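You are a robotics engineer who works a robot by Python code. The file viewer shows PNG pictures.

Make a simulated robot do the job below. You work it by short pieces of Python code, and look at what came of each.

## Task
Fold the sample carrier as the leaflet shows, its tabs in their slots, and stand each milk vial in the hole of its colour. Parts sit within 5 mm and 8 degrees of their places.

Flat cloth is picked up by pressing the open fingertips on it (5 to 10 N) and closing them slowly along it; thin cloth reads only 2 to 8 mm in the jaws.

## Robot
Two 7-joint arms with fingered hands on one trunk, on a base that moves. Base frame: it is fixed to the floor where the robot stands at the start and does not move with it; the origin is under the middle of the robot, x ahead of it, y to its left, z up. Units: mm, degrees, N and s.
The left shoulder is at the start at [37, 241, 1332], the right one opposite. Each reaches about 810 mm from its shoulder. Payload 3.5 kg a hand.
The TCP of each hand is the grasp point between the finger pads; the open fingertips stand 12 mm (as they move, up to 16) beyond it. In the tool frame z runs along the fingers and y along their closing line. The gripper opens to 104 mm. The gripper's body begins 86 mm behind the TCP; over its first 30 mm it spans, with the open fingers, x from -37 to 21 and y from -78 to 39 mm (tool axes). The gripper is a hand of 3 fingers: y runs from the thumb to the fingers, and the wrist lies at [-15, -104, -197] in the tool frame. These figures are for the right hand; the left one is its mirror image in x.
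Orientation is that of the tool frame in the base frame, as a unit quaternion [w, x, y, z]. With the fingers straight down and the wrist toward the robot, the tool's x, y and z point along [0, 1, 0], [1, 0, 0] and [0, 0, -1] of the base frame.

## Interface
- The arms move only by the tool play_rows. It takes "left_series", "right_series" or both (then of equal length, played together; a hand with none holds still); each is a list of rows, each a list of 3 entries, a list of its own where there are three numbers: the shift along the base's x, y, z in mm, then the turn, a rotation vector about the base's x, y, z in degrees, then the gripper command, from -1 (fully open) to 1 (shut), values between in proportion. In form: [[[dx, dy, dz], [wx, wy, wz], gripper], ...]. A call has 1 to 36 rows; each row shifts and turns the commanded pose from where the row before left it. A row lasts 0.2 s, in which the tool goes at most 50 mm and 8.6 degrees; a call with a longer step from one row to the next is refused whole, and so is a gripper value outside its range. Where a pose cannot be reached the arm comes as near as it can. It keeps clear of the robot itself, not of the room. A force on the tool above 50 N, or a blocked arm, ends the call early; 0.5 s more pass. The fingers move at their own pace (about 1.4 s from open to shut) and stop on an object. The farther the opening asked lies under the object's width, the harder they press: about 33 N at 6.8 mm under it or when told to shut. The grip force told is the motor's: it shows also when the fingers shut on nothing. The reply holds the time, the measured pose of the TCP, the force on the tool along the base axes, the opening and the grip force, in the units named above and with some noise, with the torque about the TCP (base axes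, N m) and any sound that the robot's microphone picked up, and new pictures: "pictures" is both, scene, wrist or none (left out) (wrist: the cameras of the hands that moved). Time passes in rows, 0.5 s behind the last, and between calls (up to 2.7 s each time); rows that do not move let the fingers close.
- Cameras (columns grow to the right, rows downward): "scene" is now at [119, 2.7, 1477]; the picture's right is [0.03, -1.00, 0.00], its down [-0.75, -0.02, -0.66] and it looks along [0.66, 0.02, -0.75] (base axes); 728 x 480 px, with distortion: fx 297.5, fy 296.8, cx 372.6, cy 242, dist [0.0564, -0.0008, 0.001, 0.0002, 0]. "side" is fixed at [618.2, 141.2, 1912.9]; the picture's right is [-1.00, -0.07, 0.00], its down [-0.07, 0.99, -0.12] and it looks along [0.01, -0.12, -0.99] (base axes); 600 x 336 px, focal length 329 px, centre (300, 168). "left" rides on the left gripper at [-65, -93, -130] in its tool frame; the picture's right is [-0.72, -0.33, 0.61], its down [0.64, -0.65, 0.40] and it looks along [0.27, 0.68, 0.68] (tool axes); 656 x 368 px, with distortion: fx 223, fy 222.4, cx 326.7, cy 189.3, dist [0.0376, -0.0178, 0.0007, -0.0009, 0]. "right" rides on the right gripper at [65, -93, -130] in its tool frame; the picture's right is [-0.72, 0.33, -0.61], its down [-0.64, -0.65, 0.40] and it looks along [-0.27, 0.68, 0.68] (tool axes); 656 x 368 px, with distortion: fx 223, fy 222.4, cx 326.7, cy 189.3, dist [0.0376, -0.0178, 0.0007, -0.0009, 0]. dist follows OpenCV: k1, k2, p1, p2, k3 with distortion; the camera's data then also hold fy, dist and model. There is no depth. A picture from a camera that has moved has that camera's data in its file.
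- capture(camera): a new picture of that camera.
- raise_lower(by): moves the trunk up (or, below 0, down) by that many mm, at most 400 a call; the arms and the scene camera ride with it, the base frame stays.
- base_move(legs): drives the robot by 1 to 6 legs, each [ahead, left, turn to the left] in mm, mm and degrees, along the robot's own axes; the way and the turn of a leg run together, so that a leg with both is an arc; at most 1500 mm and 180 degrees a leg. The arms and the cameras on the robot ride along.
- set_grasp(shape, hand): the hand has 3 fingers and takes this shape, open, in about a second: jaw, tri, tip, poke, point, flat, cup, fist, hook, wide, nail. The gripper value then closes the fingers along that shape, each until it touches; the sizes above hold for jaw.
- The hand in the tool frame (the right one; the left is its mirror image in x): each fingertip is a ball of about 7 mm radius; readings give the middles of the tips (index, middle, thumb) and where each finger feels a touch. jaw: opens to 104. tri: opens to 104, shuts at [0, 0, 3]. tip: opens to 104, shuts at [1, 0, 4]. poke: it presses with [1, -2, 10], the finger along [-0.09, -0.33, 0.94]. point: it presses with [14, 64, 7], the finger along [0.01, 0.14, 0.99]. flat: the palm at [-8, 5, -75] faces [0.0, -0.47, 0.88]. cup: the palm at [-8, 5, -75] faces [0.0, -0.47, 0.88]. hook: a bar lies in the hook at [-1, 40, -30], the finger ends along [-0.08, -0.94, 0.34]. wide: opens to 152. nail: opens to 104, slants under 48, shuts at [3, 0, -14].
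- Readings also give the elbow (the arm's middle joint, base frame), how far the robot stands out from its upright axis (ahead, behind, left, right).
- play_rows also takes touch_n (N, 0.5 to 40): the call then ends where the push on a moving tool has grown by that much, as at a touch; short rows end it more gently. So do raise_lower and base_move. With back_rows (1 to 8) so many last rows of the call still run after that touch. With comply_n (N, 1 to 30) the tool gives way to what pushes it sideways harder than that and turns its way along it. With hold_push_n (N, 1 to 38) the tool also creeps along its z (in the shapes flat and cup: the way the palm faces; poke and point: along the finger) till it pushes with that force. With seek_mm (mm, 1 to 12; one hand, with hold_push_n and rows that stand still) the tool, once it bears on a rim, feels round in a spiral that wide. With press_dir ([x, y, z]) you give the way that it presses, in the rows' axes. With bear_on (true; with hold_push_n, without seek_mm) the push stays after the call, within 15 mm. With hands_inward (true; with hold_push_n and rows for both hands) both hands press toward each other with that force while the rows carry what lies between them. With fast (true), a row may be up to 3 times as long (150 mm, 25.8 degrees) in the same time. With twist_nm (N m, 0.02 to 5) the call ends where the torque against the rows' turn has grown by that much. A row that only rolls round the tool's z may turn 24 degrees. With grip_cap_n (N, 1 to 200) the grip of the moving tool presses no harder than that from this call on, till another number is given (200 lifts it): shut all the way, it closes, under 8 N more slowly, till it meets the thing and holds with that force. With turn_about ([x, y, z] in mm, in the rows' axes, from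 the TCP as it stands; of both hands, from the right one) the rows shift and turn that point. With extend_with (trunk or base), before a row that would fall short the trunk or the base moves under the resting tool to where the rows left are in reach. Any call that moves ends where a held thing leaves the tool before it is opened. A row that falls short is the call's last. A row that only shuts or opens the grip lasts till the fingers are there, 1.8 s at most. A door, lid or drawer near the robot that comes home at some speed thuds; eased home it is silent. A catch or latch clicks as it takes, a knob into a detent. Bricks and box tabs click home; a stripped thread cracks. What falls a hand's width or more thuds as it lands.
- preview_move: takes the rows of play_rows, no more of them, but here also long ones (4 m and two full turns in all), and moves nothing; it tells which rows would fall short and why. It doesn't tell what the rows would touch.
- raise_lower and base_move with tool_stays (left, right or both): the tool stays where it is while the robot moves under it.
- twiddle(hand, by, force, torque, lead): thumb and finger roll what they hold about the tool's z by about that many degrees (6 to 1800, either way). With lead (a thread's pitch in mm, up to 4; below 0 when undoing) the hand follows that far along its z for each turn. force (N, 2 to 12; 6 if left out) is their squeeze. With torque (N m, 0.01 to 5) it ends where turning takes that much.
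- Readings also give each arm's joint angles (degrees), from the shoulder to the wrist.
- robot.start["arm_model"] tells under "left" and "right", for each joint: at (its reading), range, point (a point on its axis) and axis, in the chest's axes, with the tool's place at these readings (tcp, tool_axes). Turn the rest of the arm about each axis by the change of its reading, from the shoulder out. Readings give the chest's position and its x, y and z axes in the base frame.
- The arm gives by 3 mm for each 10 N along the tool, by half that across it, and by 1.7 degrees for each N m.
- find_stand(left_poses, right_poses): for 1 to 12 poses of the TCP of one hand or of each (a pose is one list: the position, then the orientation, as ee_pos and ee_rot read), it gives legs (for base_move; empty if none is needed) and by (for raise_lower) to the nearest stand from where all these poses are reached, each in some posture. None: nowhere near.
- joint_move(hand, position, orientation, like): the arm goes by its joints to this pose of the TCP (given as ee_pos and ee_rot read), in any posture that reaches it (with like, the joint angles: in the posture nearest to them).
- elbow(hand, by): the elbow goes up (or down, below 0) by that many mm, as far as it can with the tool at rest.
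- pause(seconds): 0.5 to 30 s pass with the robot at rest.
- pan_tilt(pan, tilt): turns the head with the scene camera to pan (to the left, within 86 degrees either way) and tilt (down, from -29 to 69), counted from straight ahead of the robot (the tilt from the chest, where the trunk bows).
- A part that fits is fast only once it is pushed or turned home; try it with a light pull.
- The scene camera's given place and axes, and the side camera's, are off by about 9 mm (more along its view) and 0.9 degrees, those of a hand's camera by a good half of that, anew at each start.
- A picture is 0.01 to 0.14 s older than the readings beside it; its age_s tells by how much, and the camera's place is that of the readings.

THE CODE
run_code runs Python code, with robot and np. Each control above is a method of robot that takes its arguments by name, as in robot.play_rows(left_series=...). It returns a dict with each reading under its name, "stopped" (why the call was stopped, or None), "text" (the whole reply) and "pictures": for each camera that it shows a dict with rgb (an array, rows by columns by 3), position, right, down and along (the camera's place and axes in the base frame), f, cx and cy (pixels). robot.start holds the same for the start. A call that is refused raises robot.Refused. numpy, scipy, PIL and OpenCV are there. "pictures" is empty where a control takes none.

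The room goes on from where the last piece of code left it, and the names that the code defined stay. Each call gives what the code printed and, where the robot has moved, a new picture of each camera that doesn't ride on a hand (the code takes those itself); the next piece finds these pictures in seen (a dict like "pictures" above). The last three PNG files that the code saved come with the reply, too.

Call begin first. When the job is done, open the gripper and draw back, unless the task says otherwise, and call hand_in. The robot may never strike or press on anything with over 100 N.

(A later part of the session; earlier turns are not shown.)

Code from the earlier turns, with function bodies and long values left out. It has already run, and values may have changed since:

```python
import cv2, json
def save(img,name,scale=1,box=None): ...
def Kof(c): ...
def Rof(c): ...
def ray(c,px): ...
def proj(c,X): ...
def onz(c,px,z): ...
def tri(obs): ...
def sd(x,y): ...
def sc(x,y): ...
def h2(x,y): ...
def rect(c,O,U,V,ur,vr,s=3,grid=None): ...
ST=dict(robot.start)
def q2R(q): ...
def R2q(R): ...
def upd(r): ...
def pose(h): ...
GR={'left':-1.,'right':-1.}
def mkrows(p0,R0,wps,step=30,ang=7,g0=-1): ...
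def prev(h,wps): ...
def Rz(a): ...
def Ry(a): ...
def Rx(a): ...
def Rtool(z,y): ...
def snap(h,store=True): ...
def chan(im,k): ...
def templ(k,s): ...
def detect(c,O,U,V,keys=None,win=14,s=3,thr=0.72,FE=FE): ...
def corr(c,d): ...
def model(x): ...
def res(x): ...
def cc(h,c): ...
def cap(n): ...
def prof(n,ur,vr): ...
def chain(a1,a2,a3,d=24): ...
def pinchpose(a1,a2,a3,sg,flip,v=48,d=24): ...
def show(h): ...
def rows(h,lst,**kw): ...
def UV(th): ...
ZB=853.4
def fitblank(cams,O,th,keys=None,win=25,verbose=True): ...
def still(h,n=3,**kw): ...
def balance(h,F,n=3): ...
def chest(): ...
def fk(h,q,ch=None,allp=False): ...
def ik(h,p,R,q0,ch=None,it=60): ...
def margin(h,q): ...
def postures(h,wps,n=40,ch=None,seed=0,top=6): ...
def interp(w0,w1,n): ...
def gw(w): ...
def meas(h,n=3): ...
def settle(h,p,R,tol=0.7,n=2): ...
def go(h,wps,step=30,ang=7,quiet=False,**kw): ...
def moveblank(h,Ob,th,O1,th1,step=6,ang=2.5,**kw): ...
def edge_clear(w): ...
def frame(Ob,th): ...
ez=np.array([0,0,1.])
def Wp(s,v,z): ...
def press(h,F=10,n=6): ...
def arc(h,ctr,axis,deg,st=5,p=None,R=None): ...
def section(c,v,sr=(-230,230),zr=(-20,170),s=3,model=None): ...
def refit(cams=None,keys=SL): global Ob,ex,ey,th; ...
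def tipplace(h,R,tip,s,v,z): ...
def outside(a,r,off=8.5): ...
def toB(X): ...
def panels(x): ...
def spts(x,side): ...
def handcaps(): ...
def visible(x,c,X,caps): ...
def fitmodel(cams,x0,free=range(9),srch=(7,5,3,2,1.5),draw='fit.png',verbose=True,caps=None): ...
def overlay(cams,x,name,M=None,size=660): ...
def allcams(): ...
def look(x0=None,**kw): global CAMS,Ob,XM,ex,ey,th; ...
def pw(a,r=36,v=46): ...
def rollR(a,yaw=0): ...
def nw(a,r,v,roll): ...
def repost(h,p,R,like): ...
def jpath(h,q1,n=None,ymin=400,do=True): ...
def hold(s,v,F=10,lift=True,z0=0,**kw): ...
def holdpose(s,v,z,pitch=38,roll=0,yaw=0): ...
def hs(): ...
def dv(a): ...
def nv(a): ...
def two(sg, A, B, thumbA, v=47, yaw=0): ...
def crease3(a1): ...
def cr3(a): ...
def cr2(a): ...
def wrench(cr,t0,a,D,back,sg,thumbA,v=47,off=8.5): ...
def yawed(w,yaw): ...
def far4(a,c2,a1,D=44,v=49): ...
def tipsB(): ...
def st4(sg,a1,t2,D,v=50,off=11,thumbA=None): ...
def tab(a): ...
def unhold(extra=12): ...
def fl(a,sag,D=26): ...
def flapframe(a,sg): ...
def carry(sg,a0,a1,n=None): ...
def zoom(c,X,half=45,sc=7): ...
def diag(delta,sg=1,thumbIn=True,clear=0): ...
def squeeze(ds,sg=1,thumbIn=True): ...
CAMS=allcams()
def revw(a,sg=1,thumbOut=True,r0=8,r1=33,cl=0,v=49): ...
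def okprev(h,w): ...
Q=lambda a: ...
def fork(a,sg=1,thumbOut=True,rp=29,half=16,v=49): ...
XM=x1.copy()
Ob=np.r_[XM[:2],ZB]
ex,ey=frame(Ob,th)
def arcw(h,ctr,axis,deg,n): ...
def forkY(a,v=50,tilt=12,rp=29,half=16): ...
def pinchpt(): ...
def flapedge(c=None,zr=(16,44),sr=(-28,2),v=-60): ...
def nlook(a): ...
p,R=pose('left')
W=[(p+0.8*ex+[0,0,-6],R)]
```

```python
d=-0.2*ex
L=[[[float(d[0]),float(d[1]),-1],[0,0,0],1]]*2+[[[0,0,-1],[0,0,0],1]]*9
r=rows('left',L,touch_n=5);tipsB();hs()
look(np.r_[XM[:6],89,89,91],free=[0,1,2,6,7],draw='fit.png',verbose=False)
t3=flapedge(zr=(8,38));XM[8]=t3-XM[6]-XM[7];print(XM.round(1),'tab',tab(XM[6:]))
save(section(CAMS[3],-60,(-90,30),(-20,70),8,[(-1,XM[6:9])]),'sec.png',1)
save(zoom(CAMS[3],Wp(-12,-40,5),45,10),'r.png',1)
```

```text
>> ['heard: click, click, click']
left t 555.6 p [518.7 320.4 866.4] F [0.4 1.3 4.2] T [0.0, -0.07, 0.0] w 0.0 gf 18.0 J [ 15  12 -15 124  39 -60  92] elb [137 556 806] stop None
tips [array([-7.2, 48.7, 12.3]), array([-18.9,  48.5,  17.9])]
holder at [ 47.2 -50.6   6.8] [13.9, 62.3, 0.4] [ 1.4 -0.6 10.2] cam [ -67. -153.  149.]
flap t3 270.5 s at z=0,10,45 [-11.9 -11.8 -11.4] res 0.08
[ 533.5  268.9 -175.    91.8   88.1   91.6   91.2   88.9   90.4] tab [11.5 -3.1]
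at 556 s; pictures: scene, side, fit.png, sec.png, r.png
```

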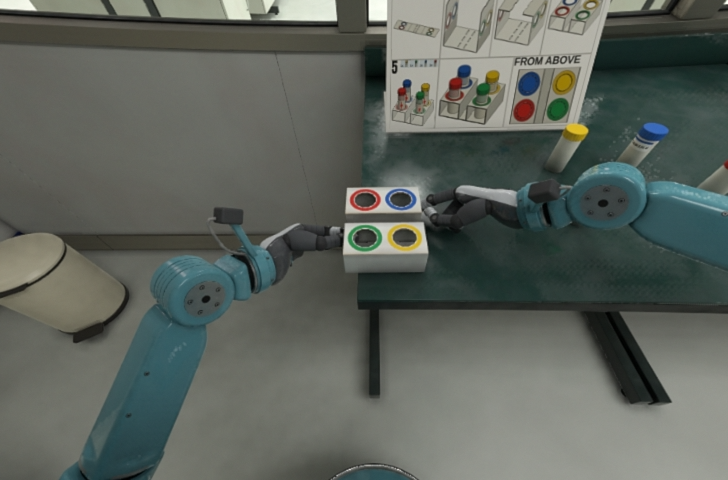

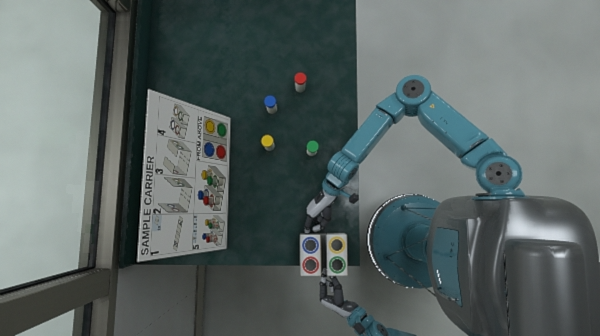

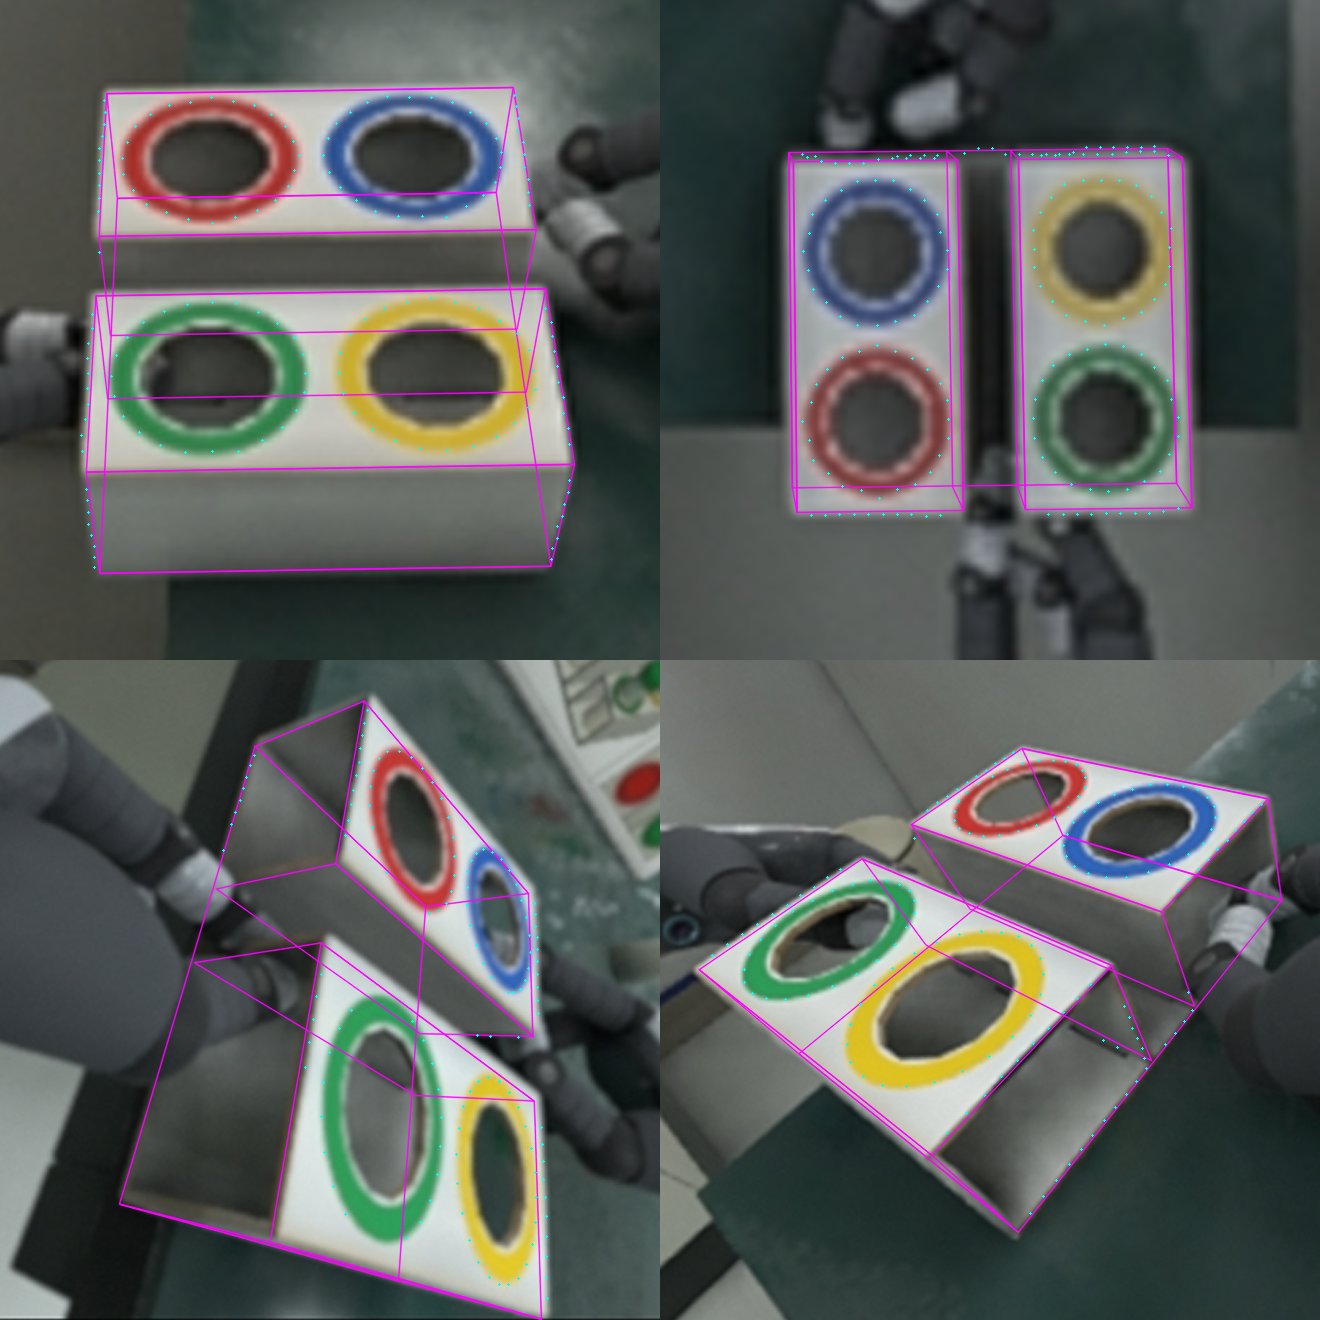

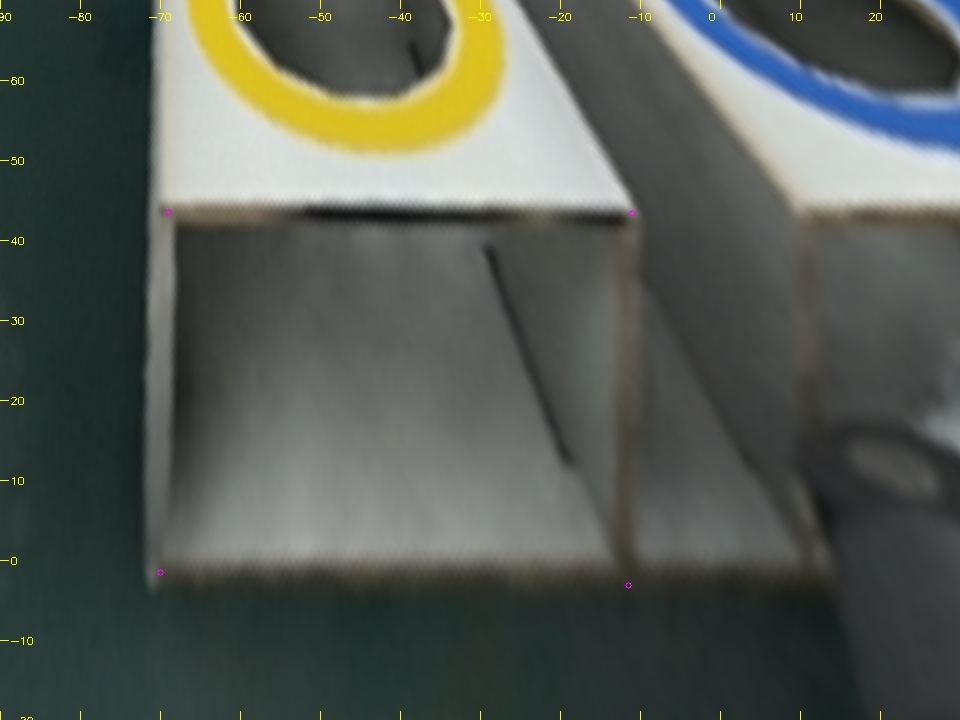

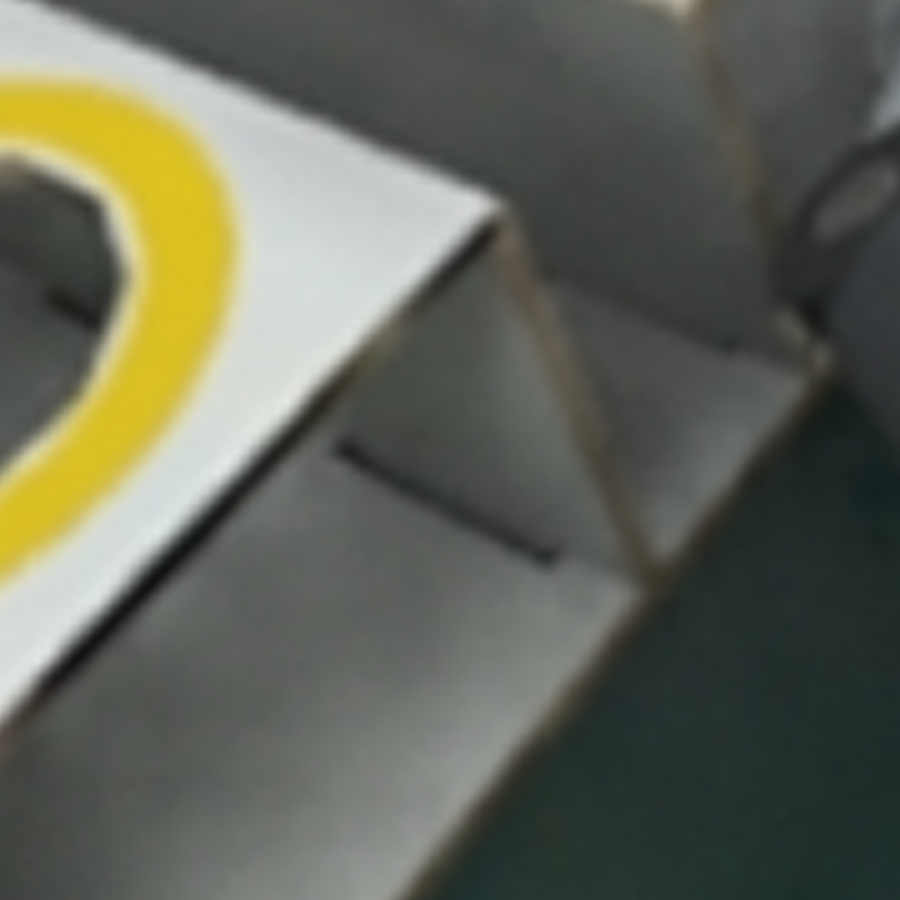

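```python
rows('left',[[[0,0,0],[0,0,0],1]]*4,hold_push_n=6,press_dir=[0,0,-1],grip_cap_n=12);tipsB()
W=arcw('left',pinchpt(),ey,-24,8);W=[(a+[0,0,0.1*(i+1)],b) for i,(a,b) in enumerate(W)]
assert okprev('left',W)
go('left',W,step=5,ang=3.5);tipsB()
rows('left',[[[0,0,0],[0,0,0],gw(8)]]*3);tipsB()
p,R=pose('left')
go('left',[(p+30*ey+[0,0,3],R)],step=5,touch_n=4);tipsB();hs()
look(np.r_[XM[:6],90,90,90],free=[0,1,2,6,7],draw='fit.png',verbose=False)
t3=flapedge(zr=(8,38));XM[8]=t3-XM[6]-XM[7];print(XM.round(1),'tab',tab(XM[6:]))
save(section(CAMS[3],-60,(-90,90),(-20,70),7,[(-1,XM[6:9]),(1,XM[3:6])]),'sec.png',1)
```

```text
left t 556.9 p [518.4 322.4 866.9] F [1.  1.3 6.3] T [0.02, -0.07, -0.02] w 0.0 gf 12.4 J [ 15  12 -15 124  39 -59  92] elb [137 559 807] stop None
tips [array([-5. , 51. , 13.1]), array([-17.4,  49.7,  18.1])]
left t 559.0 p [520.9 320.1 865.3] F [-0.5  0.2  3.2] T [-0.06, -0.06, -0.01] w 0.1 gf 12.2 J [ 10  18 -20 118  46 -29  70] elb [115 584 810] stop None
tips [array([-2.9, 48.5, 13.7]), array([-16.6,  47.5,  15.7])]
left t 560.7 p [518.9 321.1 864.9] F [-1.3  0.3 -0.2] T [0.04, -0.03, 0.0] w 7.8 gf 0.1 J [ 10  18 -20 118  46 -29  70] elb [109 585 813] stop None
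tips [array([ 2.1, 51.6, 10.7]), array([-21.4,  48.6,  14.3])]
left t 562.5 p [516.3 350.4 867.2] F [-0.5  0.2  0.6] T [-0.01, -0.01, 0.03] w 8.7 gf 0.0 J [  9  24 -18 120  52 -27  69] elb [105 616 822] stop None
tips [array([ 2. , 81. , 12.9]), array([-21.5,  78. ,  16.6])]
holder at [ 49.5 -51.5   6.9] [13.3, 63.0, -0.4] [ 0.2 -0.9  9.2] cam [ -67. -151.  149.]
flap t3 270.7 s at z=0,10,45 [-11.4 -11.3 -10.9] res 0.05
[ 533.3  269.  -175.3   91.8   88.1   91.6   91.4   88.6   90.7] tab [11.4 -3. ]
at 563 s; pictures: scene, side, fit.png, sec.png
```

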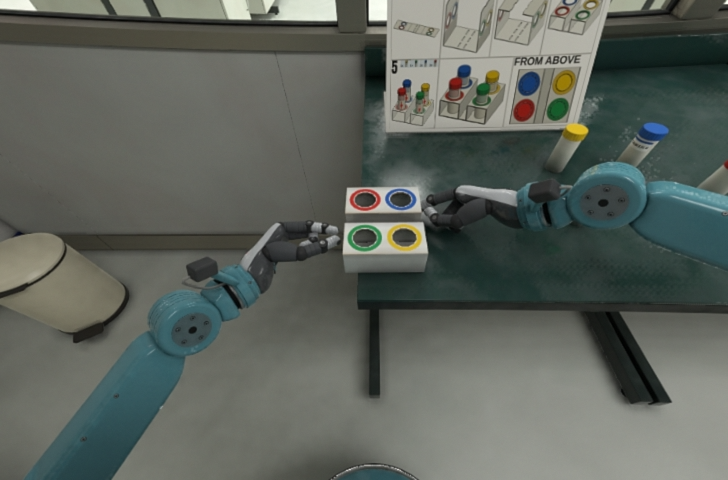

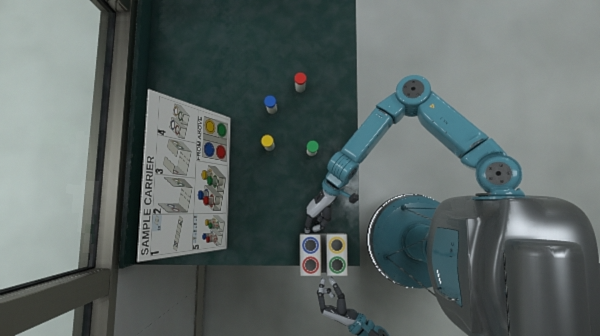

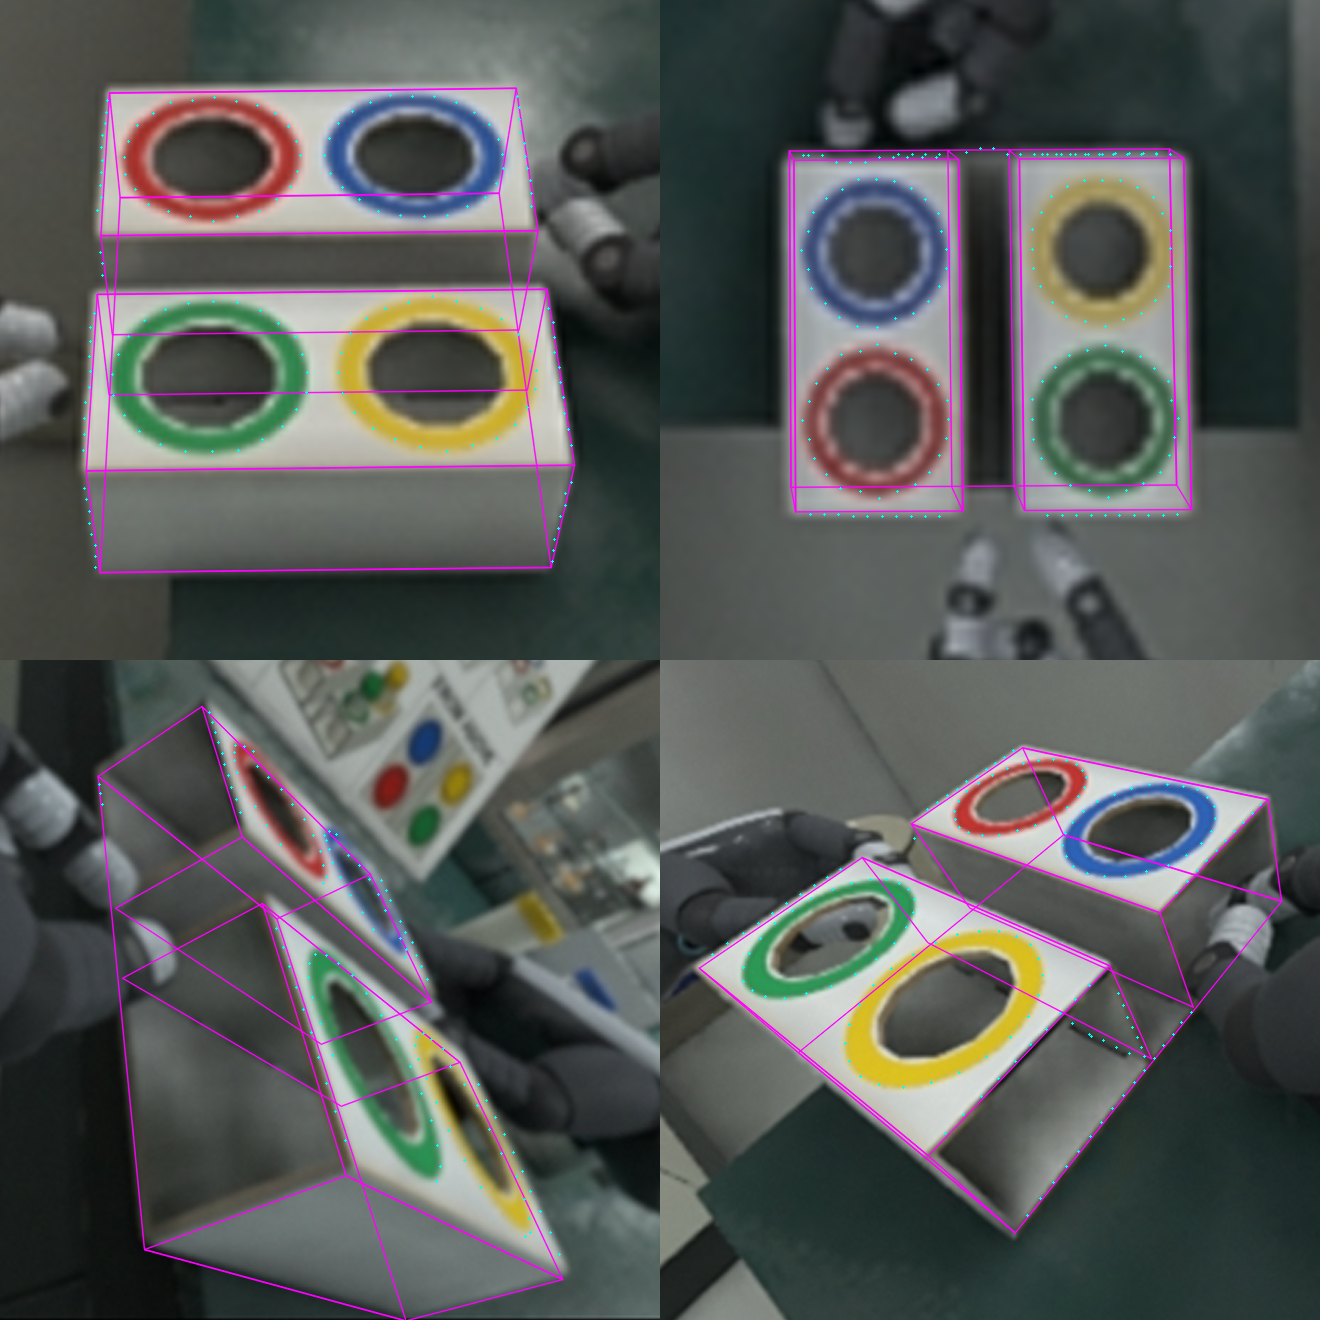

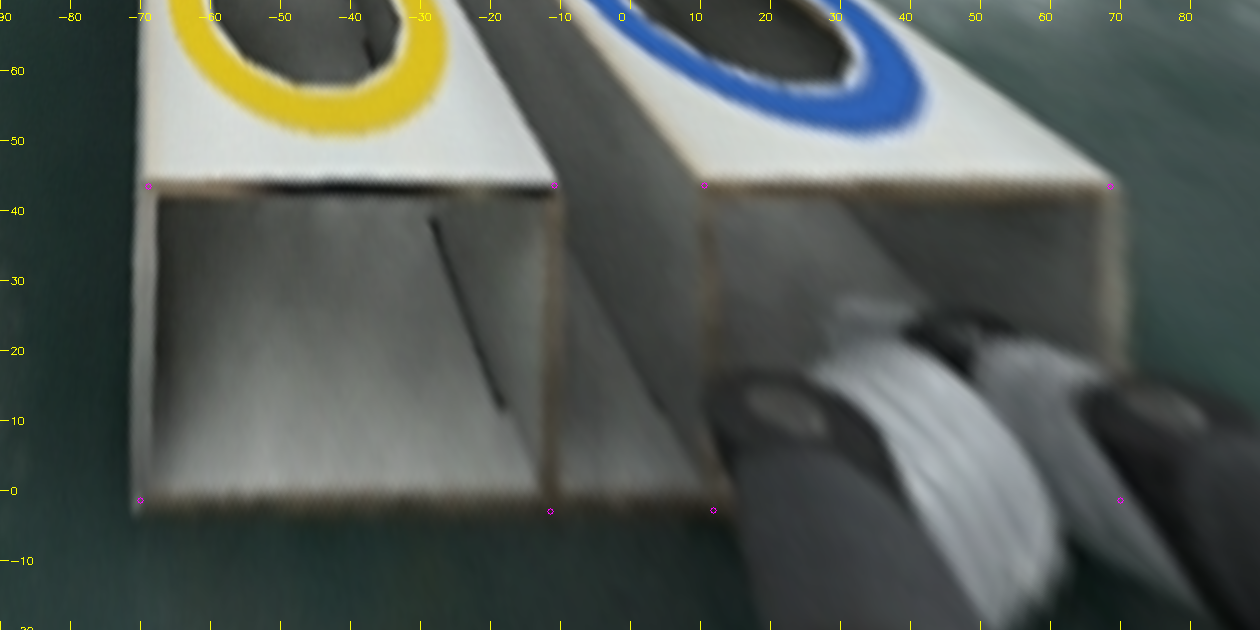

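```python
unhold(extra=7)
p,R=pose('right');w=[(p-40*ey+[0,0,3],R)];assert okprev('right',w);go('right',w,step=6,touch_n=3);hs()
p,R=pose('right');w=[(p-15*ey+[-15,0,120],R)];assert okprev('right',w);go('right',w,step=25)
p,R=pose('left');w=[(p+40*ey+[0,0,10],R),(p+60*ey+[0,0,130],R)];assert okprev('left',w);go('left',w,step=25)
XM[8]=90.7
look(free=range(3),srch=(8,6,4,3,2),draw='fit.png');print(ST['text'][-900:])
```

```text
holder at [ 47.6 -52.    7.9] [13.6, 63.1, 0.2] [0.7 0.9 0.3] cam [ -64. -152.  155.]
right t 567.0 p [531.8 150.5 865.4] F [ 0.5 -0.5  0.2] T [0.01, 0.0, -0.01] w 96.2 gf 0.0 J [ 72  60 -71 108 100 -40  35] elb [ 308 -221 1020] stop None
holder at [ 47.5 -90.9  12.2] [13.6, 63.1, 0.2] [ 0.5 -0.5  0.2] cam [ -64. -190.  160.]
right t 568.4 p [519.2 135.5 985.5] F [ 0.  -0.3  0.4] T [0.03, 0.04, 0.0] w 96.2 gf 0.0 J [ 84  65 -65 114 107 -53  44] elb [ 300 -236 1068] stop None
left t 570.3 p [511.3 411.  996.5] F [ 0.7 -0.2 -0.3] T [-0.01, -0.01, -0.01] w 8.7 gf 0.1 J [ 17  34  -4 134  56 -44  88] elb [139 668 853] stop None
fit [ 530.9  266.5 -177.1   91.8   88.1   91.6   91.4   88.6   90.7] sd [0.1 0.1 0.1] n [155, 139, 51, 155] med 0.45
3, 11.5, 4.0], [9.0, -3.5, -47.4], [-0.7, -12.4, 2.3]]
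left_joint angles: [16.9, 34.0, -4.4, 134.0, 56.3, -44.3, 87.5]
left_elbow: [139.2, 668.5, 853.4]
right_ee_pos: [519.3, 136.0, 985.3]
right_ee_rot: [-0.377, 0.54, 0.732, 0.174]
right_force: [0.2, 0.8, -0.4]
right_wrist_torque: [0.03, 0.0, -0.01]
right_gripper_width: 96.2
right_finger_force: 0.1
right_shape: point
right_fingertips: [[13.6, 63.1, 0.2], [-8.6, -6.9, -56.3], [17.7, 31.5, -26.4]]
right_joint angles: [84.5, 65.0, -64.6, 113.5, 106.7, -52.6, 44.4]
right_elbow: [300.1, -236.4, 1067.5]
left joints allow a turn about the tool's z of: [30.0, -160.0]
trunk travel left (down, up): [-200.0, 554.0]
robot x, y, heading: [19.0, 251.5, 4.1]
stands out: [563.0, 240.0, 479.0, 575.0]
chest position: [101.1, 257.3, 1106.6]
chest axes: [[0.9732, 0.0652, -0.2206], [-0.0668, 0.9978, 0.0], [0.2202, 0.0148, 0.9754]]
head pan, tilt: [0.0, 52.0]
at 570 s; pictures: scene, side, fit.png
```

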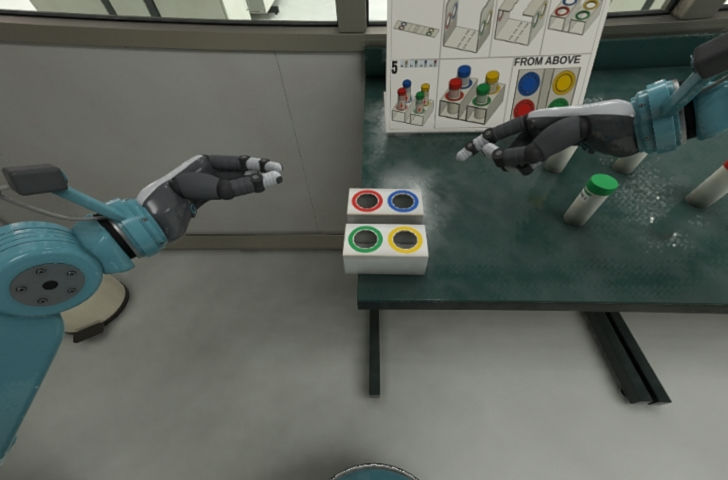

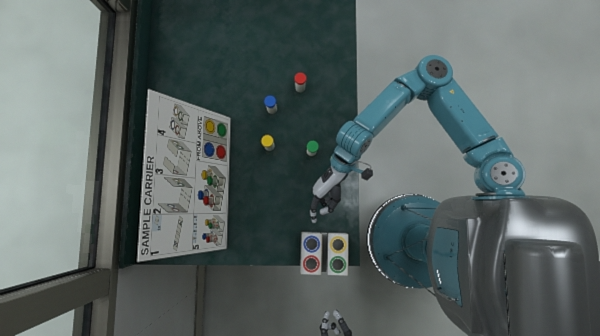

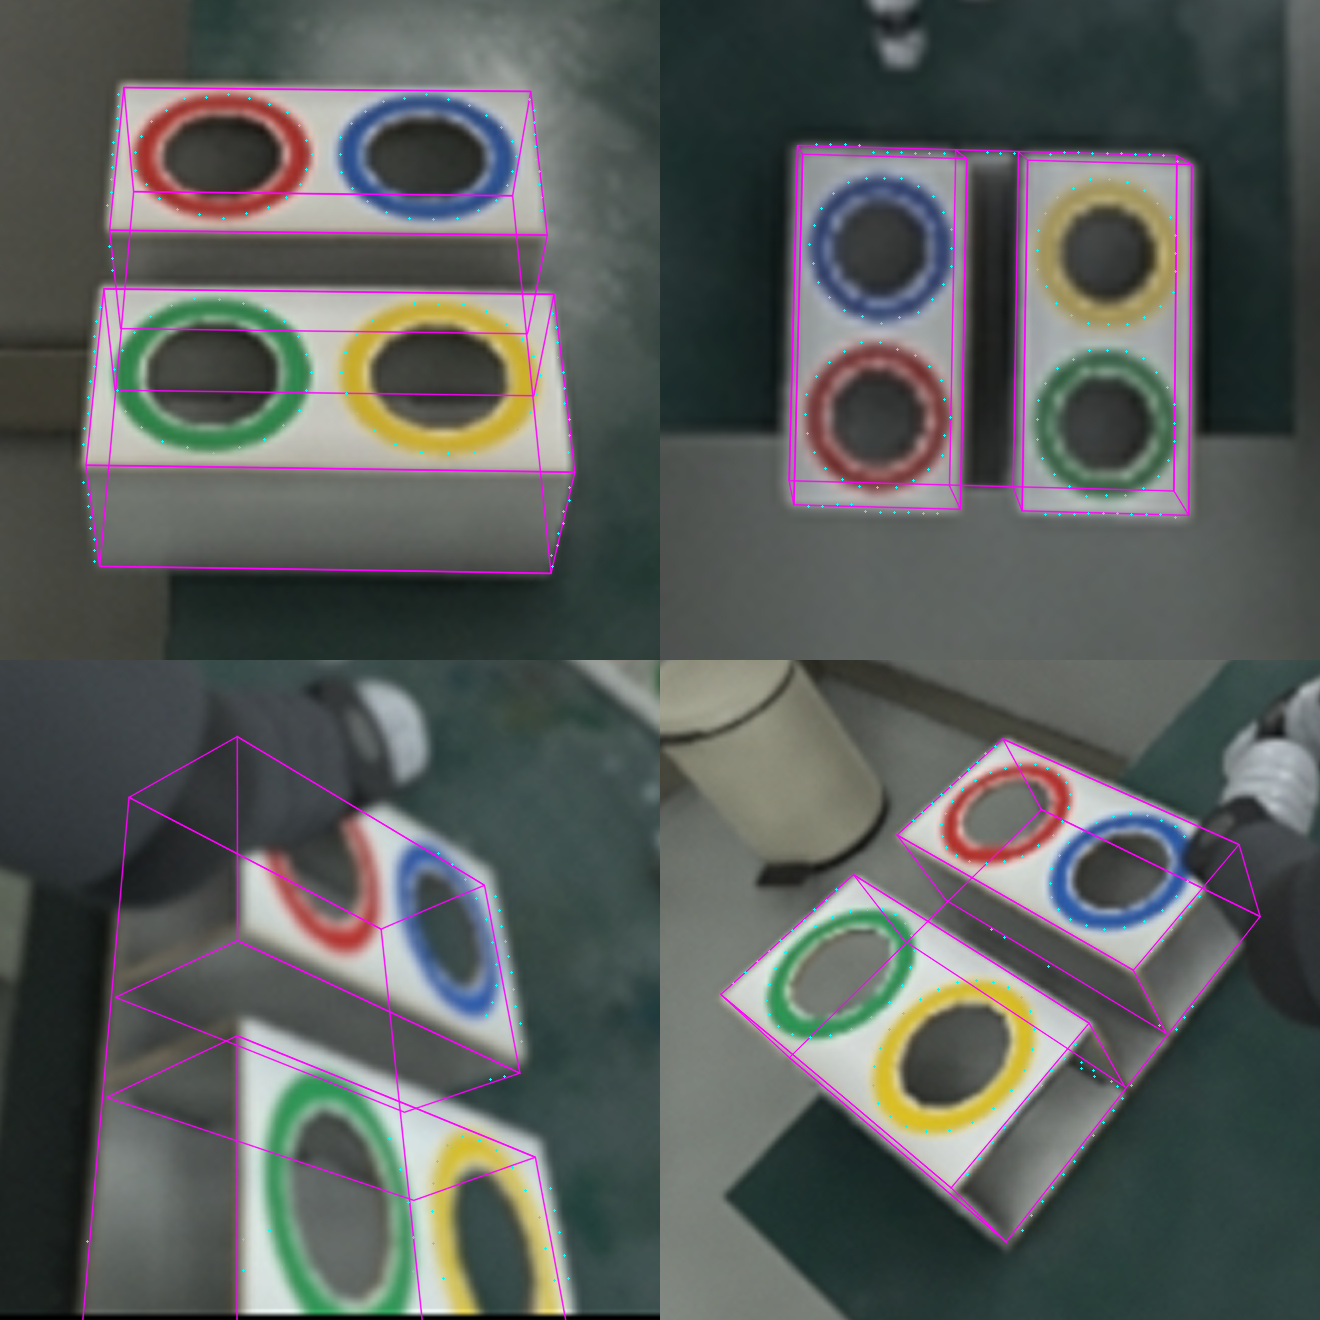

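```python
upd(robot.raise_lower(by=200));show('left');show('right');print(ST['chest position'],ST['trunk travel left (down, up)'])
Rg=Rtool(-ez,-ey);pg=Wp(-40,0,37)
def slidepath(p,R,c0,c1,dth,n):
    out=[]
    for t in np.linspace(0,1,n+1)[1:]:
        Q=Rz(dth*t);c=c0+(c1-c0)*t;out.append((c+Q@(p-c0),Q@R))
    return out
C1_=np.array([675,212,ZB])
SP=slidepath(pg,Rg,Ob,C1_,77,4)
_=postures('left',[(pg+[0,0,100],Rg),(pg,Rg)]+SP)
print(prev('left',[(pg+[0,60,150],Rg),(pg,Rg)]+SP))
```

```text
left t 573.2 p [ 512.8  410.  1195.1] F [ 0.5 -0.2  1. ] T [0.02, -0.01, -0.01] w 8.7 gf 0.0 J [ 18  32  -9 122  60 -44  82] elb [ 130  656 1060] stop None
right t 573.2 p [ 518.7  136.2 1184.1] F [ 0.1 -0.5  0. ] T [0.0, -0.01, -0.01] w 96.2 gf 0.0 J [ 62  50 -42  99  97 -68  41] elb [ 286 -190 1210] stop None
[42.9, 252.7, 1305.6] [-400.0, 354.0]
left hand would fall short: row 6 (row 6: joint 2 at its end (1 is at the shoulder); short by 53.0 mm and 19.0 degrees; the last pose is in reach with the trunk moved by -250.0 mm; with extend_with the robot looks for a place from which the rows are in reach)
left fingertips at the last pose, as now bent (base frame): [[677.0, 170.0, 888.0], [664.0, 183.0, 939.0], [655.0, 175.0, 889.0]]
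at 573 s; pictures: scene, side
```

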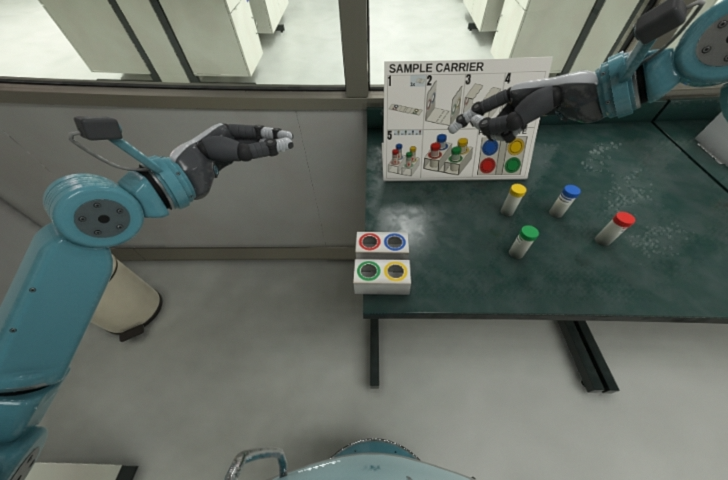

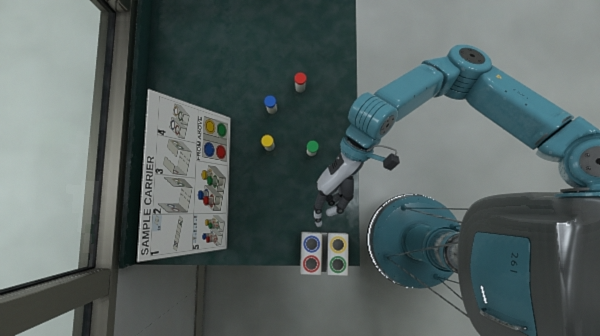

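```python
pg=Wp(40,0,37);SP=slidepath(pg,Rg,Ob,C1_,77,4)
print(prev('left',[(pg+[0,60,150],Rg),(pg,Rg)]+SP))
P=lambda p,R:[float(a) for a in p]+R2q(R)
r=robot.find_stand(left_poses=[P(pg+[0,0,100],Rg),P(pg,Rg)]+[P(*w) for w in SP]);print(r['text'])
VI={'green':(592,-52),'yellow':(729.5,-58.5),'blue':(732,-182),'red':(644.6,-261.4)}
def Rdown(a): return Rtool(-ez,np.array([np.cos(np.radians(a)),np.sin(np.radians(a)),0]))
RP=[P([*v,915],Rdown(20)) for v in VI.values()]+[P([*v,1020],Rdown(20)) for v in VI.values()]+[P([*v,z],Rdown(80)) for v in ((712,248),(641,180)) for z in (918,1020)]
r=robot.find_stand(right_poses=RP);print(r['text'])
```

```text
left hand would fall short: row 2, 3, 5, 6 (row 2: the arm is stretched; short by 7.0 mm and 0.0 degrees; the last pose is in reach with the trunk moved by -150.0 mm; with extend_with the robot looks for a place from which the rows are in reach)
left fingertips at the last pose, as now bent (base frame): [[691.0, 249.0, 888.0], [678.0, 261.0, 939.0], [669.0, 254.0, 889.0]]
legs: [[75.0, -75.0, 0.0]]
by: -100.0
legs: [[225.0, 0.0, 0.0]]
by: 0.0
at 573 s; pictures: scene, side
```

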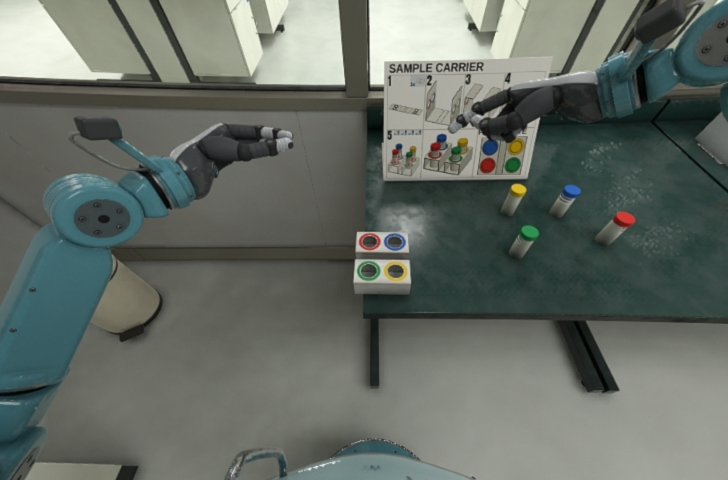

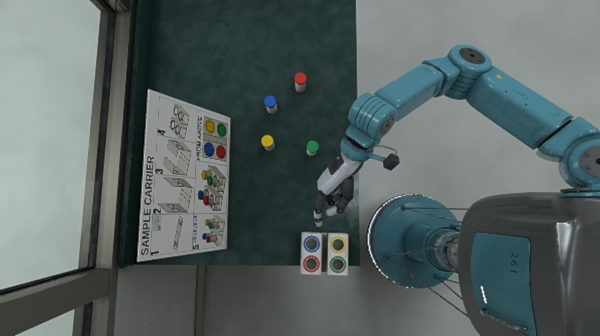

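```python
c=cap('scene');d=cap('side')
print('feet',onz(c,(375,387),30).round(),onz(c,(606,390),30).round(),'base front',onz(d,(368,241),150).round(),onz(d,(368,241),50).round(),onz(c,(372,439),150).round())
LP=[P(pg+[0,0,100],Rg),P(pg,Rg)]+[P(*w) for w in SP]
for a1,a2 in ((20,80),(45,80),(60,60)):
    RP=[P([*v,915],Rdown(a1)) for v in VI.values()]+[P([*v,1020],Rdown(a1)) for v in VI.values()]+[P([*v,z],Rdown(a2)) for v in ((712,248),(641,180)) for z in (918,1020)]
    print(a1,a2,robot.find_stand(left_poses=LP,right_poses=RP)['text'].replace('\n',' '))
print(robot.start['text'][:1200])
```

```text
feet [450. 275.  30.] [ 523. -687.   30.] base front [243. 278. 150.] [222. 286.  50.] [258. 274. 150.]
20 80 legs: [[225.0, 0.0, 0.0]] by: 0.0
45 80 legs: [[225.0, 0.0, 0.0]] by: -100.0
60 60 legs: [[225.0, -75.0, 0.0]] by: -100.0
t: 0.0
left_ee_pos: [495.0, 209.1, 1147.1]
left_ee_rot: [0.0, 0.708, 0.707, 0.0]
left_force: [-0.9, 1.0, 0.0]
left_wrist_torque: [-0.02, 0.0, 0.0]
left_gripper_width: 103.7
left_finger_force: 0.2
left_shape: jaw
left_fingertips: [[-6.2, 57.9, 3.4], [11.3, 58.8, 3.1], [0.1, -58.6, 1.6]]
left_joint angles: [41.2, 12.2, -11.9, 116.8, 13.5, -115.0, 17.6]
left_elbow: [241.4, 299.3, 1118.9]
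right_ee_pos: [380.3, -156.1, 1073.9]
right_ee_rot: [0.0, 0.707, 0.707, 0.001]
right_force: [-0.6, 0.6, 0.2]
right_wrist_torque: [0.03, -0.05, 0.0]
right_gripper_width: 103.3
right_finger_force: 0.0
right_shape: jaw
right_fingertips: [[6.6, 58.7, 3.3], [-10.5, 59.6, 4.4], [0.0, -58.2, 2.4]]
right_joint angles: [14.1, -2.0, -16.8, 139.6, -9.8, -115.0, 10.3]
right_elbow: [119.9, -223.0, 1040.7]
trunk travel left (down, up): [-427.0, 327.0]
robot x, y, heading: [1.9, 1.5, -0.1]
stands out: [571.0, 240.0, 357.0, 295.0]
chest position: [17.4, -0.0, 1333.7]
chest axes: [[0.9988, 0.0, -0.0483], [0.0, 1.0, 0.0], [0.0483, 0.0, 0.9988]]
head pan, tilt: [1.8, 48.7]
at 573 s; pictures: scene, side
```

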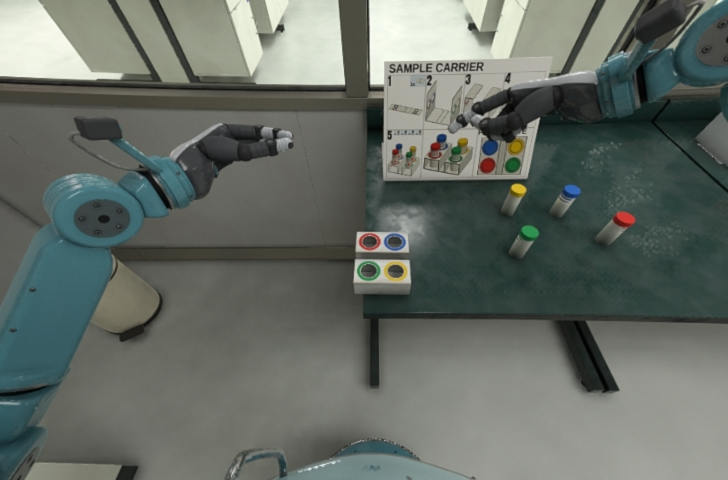

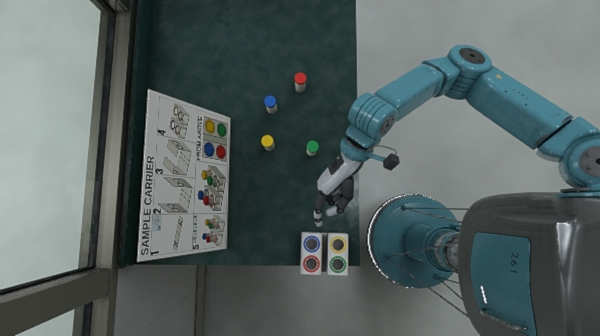

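```python
wr=[(np.array([450,-130,1180.]),Rdown(20))];wl=[(np.array([450,370,1150.]),Rg)]
print(prev('right',wr));print(prev('left',wl))
if okprev('right',wr): go('right',wr,step=35,ang=8)
if okprev('left',wl): go('left',wl,step=35,ang=8)
upd(robot.set_grasp(shape='jaw',hand='right'));GR['right']=-1;show('right')
```

```text
every row is in reach
right fingertips at the last pose, as now bent (base frame): [[504.0, -97.0, 1181.0], [446.0, -142.0, 1238.0], [472.0, -103.0, 1208.0]]
every row is in reach
left fingertips at the last pose, as now bent (base frame): [[448.0, 359.0, 1148.0], [457.0, 375.0, 1199.0], [448.0, 383.0, 1149.0]]
right t 575.4 p [ 448.9 -132.3 1180.6] F [ 0.3 -0.1  0.1] T [0.01, 0.02, -0.02] w 96.2 gf 0.0 J [ 52  97 -37 119  94 -62   9] elb [  99 -283 1334] stop None
left t 579.8 p [ 450.8  368.8 1149. ] F [-0.1  0.5  0.2] T [-0.01, -0.01, 0.01] w 8.7 gf 0.0 J [ 66  29 -42 101  89 -93 -30] elb [ 290  638 1194] stop None
right t 580.7 p [ 448.8 -132.3 1180.6] F [-0.9 -0.1  0.4] T [0.0, -0.01, 0.0] w 94.2 gf 0.0 J [ 52  97 -37 119  94 -62   9] elb [  99 -289 1335] stop None
at 581 s; pictures: scene, side
```

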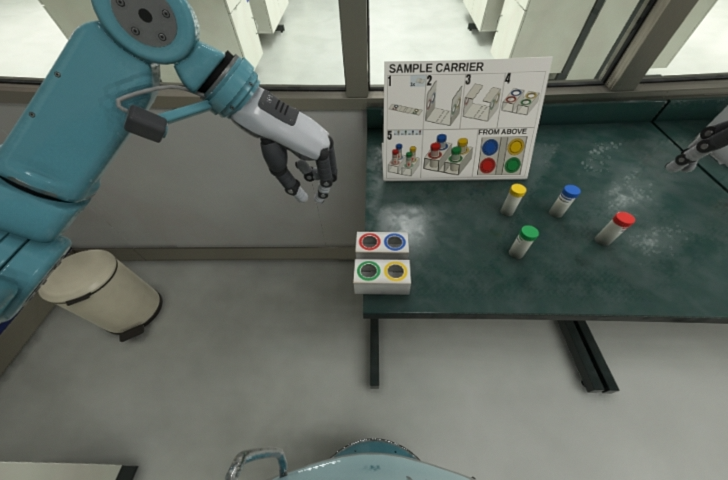

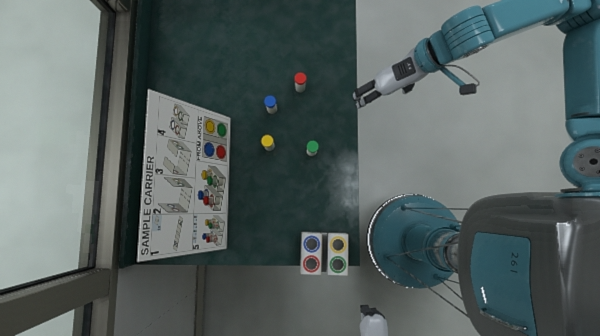

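```python
r=upd(robot.base_move(legs=[[110,-70,0]]));print(r['stopped'],ST['robot x, y, heading'])
r=upd(robot.raise_lower(by=-100));print(r['stopped']);show('left');show('right')
look(free=range(3),srch=(8,6,4,3,2),draw='fit.png')
Rg=Rtool(-ez,-ey);pg=Wp(40,0,37);SP=slidepath(pg,Rg,Ob,C1_,-100-XM[2],4)
print(prev('left',[(pg+[0,0,100],Rg),(pg,Rg)]+SP))
```

```text
None [136.7, 190.4, 3.9]
None
left t 584.7 p [ 565.   305.2 1048.2] F [ 0.1 -0.6 -0.8] T [0.02, 0.0, -0.01] w 8.7 gf 0.0 J [ 66  29 -40 107  88 -95 -26] elb [ 420  583 1083] stop None
right t 584.7 p [ 562.2 -193.9 1082.6] F [0.4 0.1 0.7] T [0.02, -0.02, -0.01] w 101.6 gf 0.1 J [ 47 107 -34 123 100 -52   8] elb [ 207 -342 1277] stop None
fit [ 530.4  267.3 -177.2   91.8   88.1   91.6   91.4   88.6   90.7] sd [0.1 0.1 0.1] n [158, 109, 149, 45] med 0.24
every row is in reach
left fingertips at the last pose, as now bent (base frame): [[693.0, 251.0, 887.0], [680.0, 263.0, 938.0], [670.0, 256.0, 888.0]]
at 585 s; pictures: scene, side, fit.png
```

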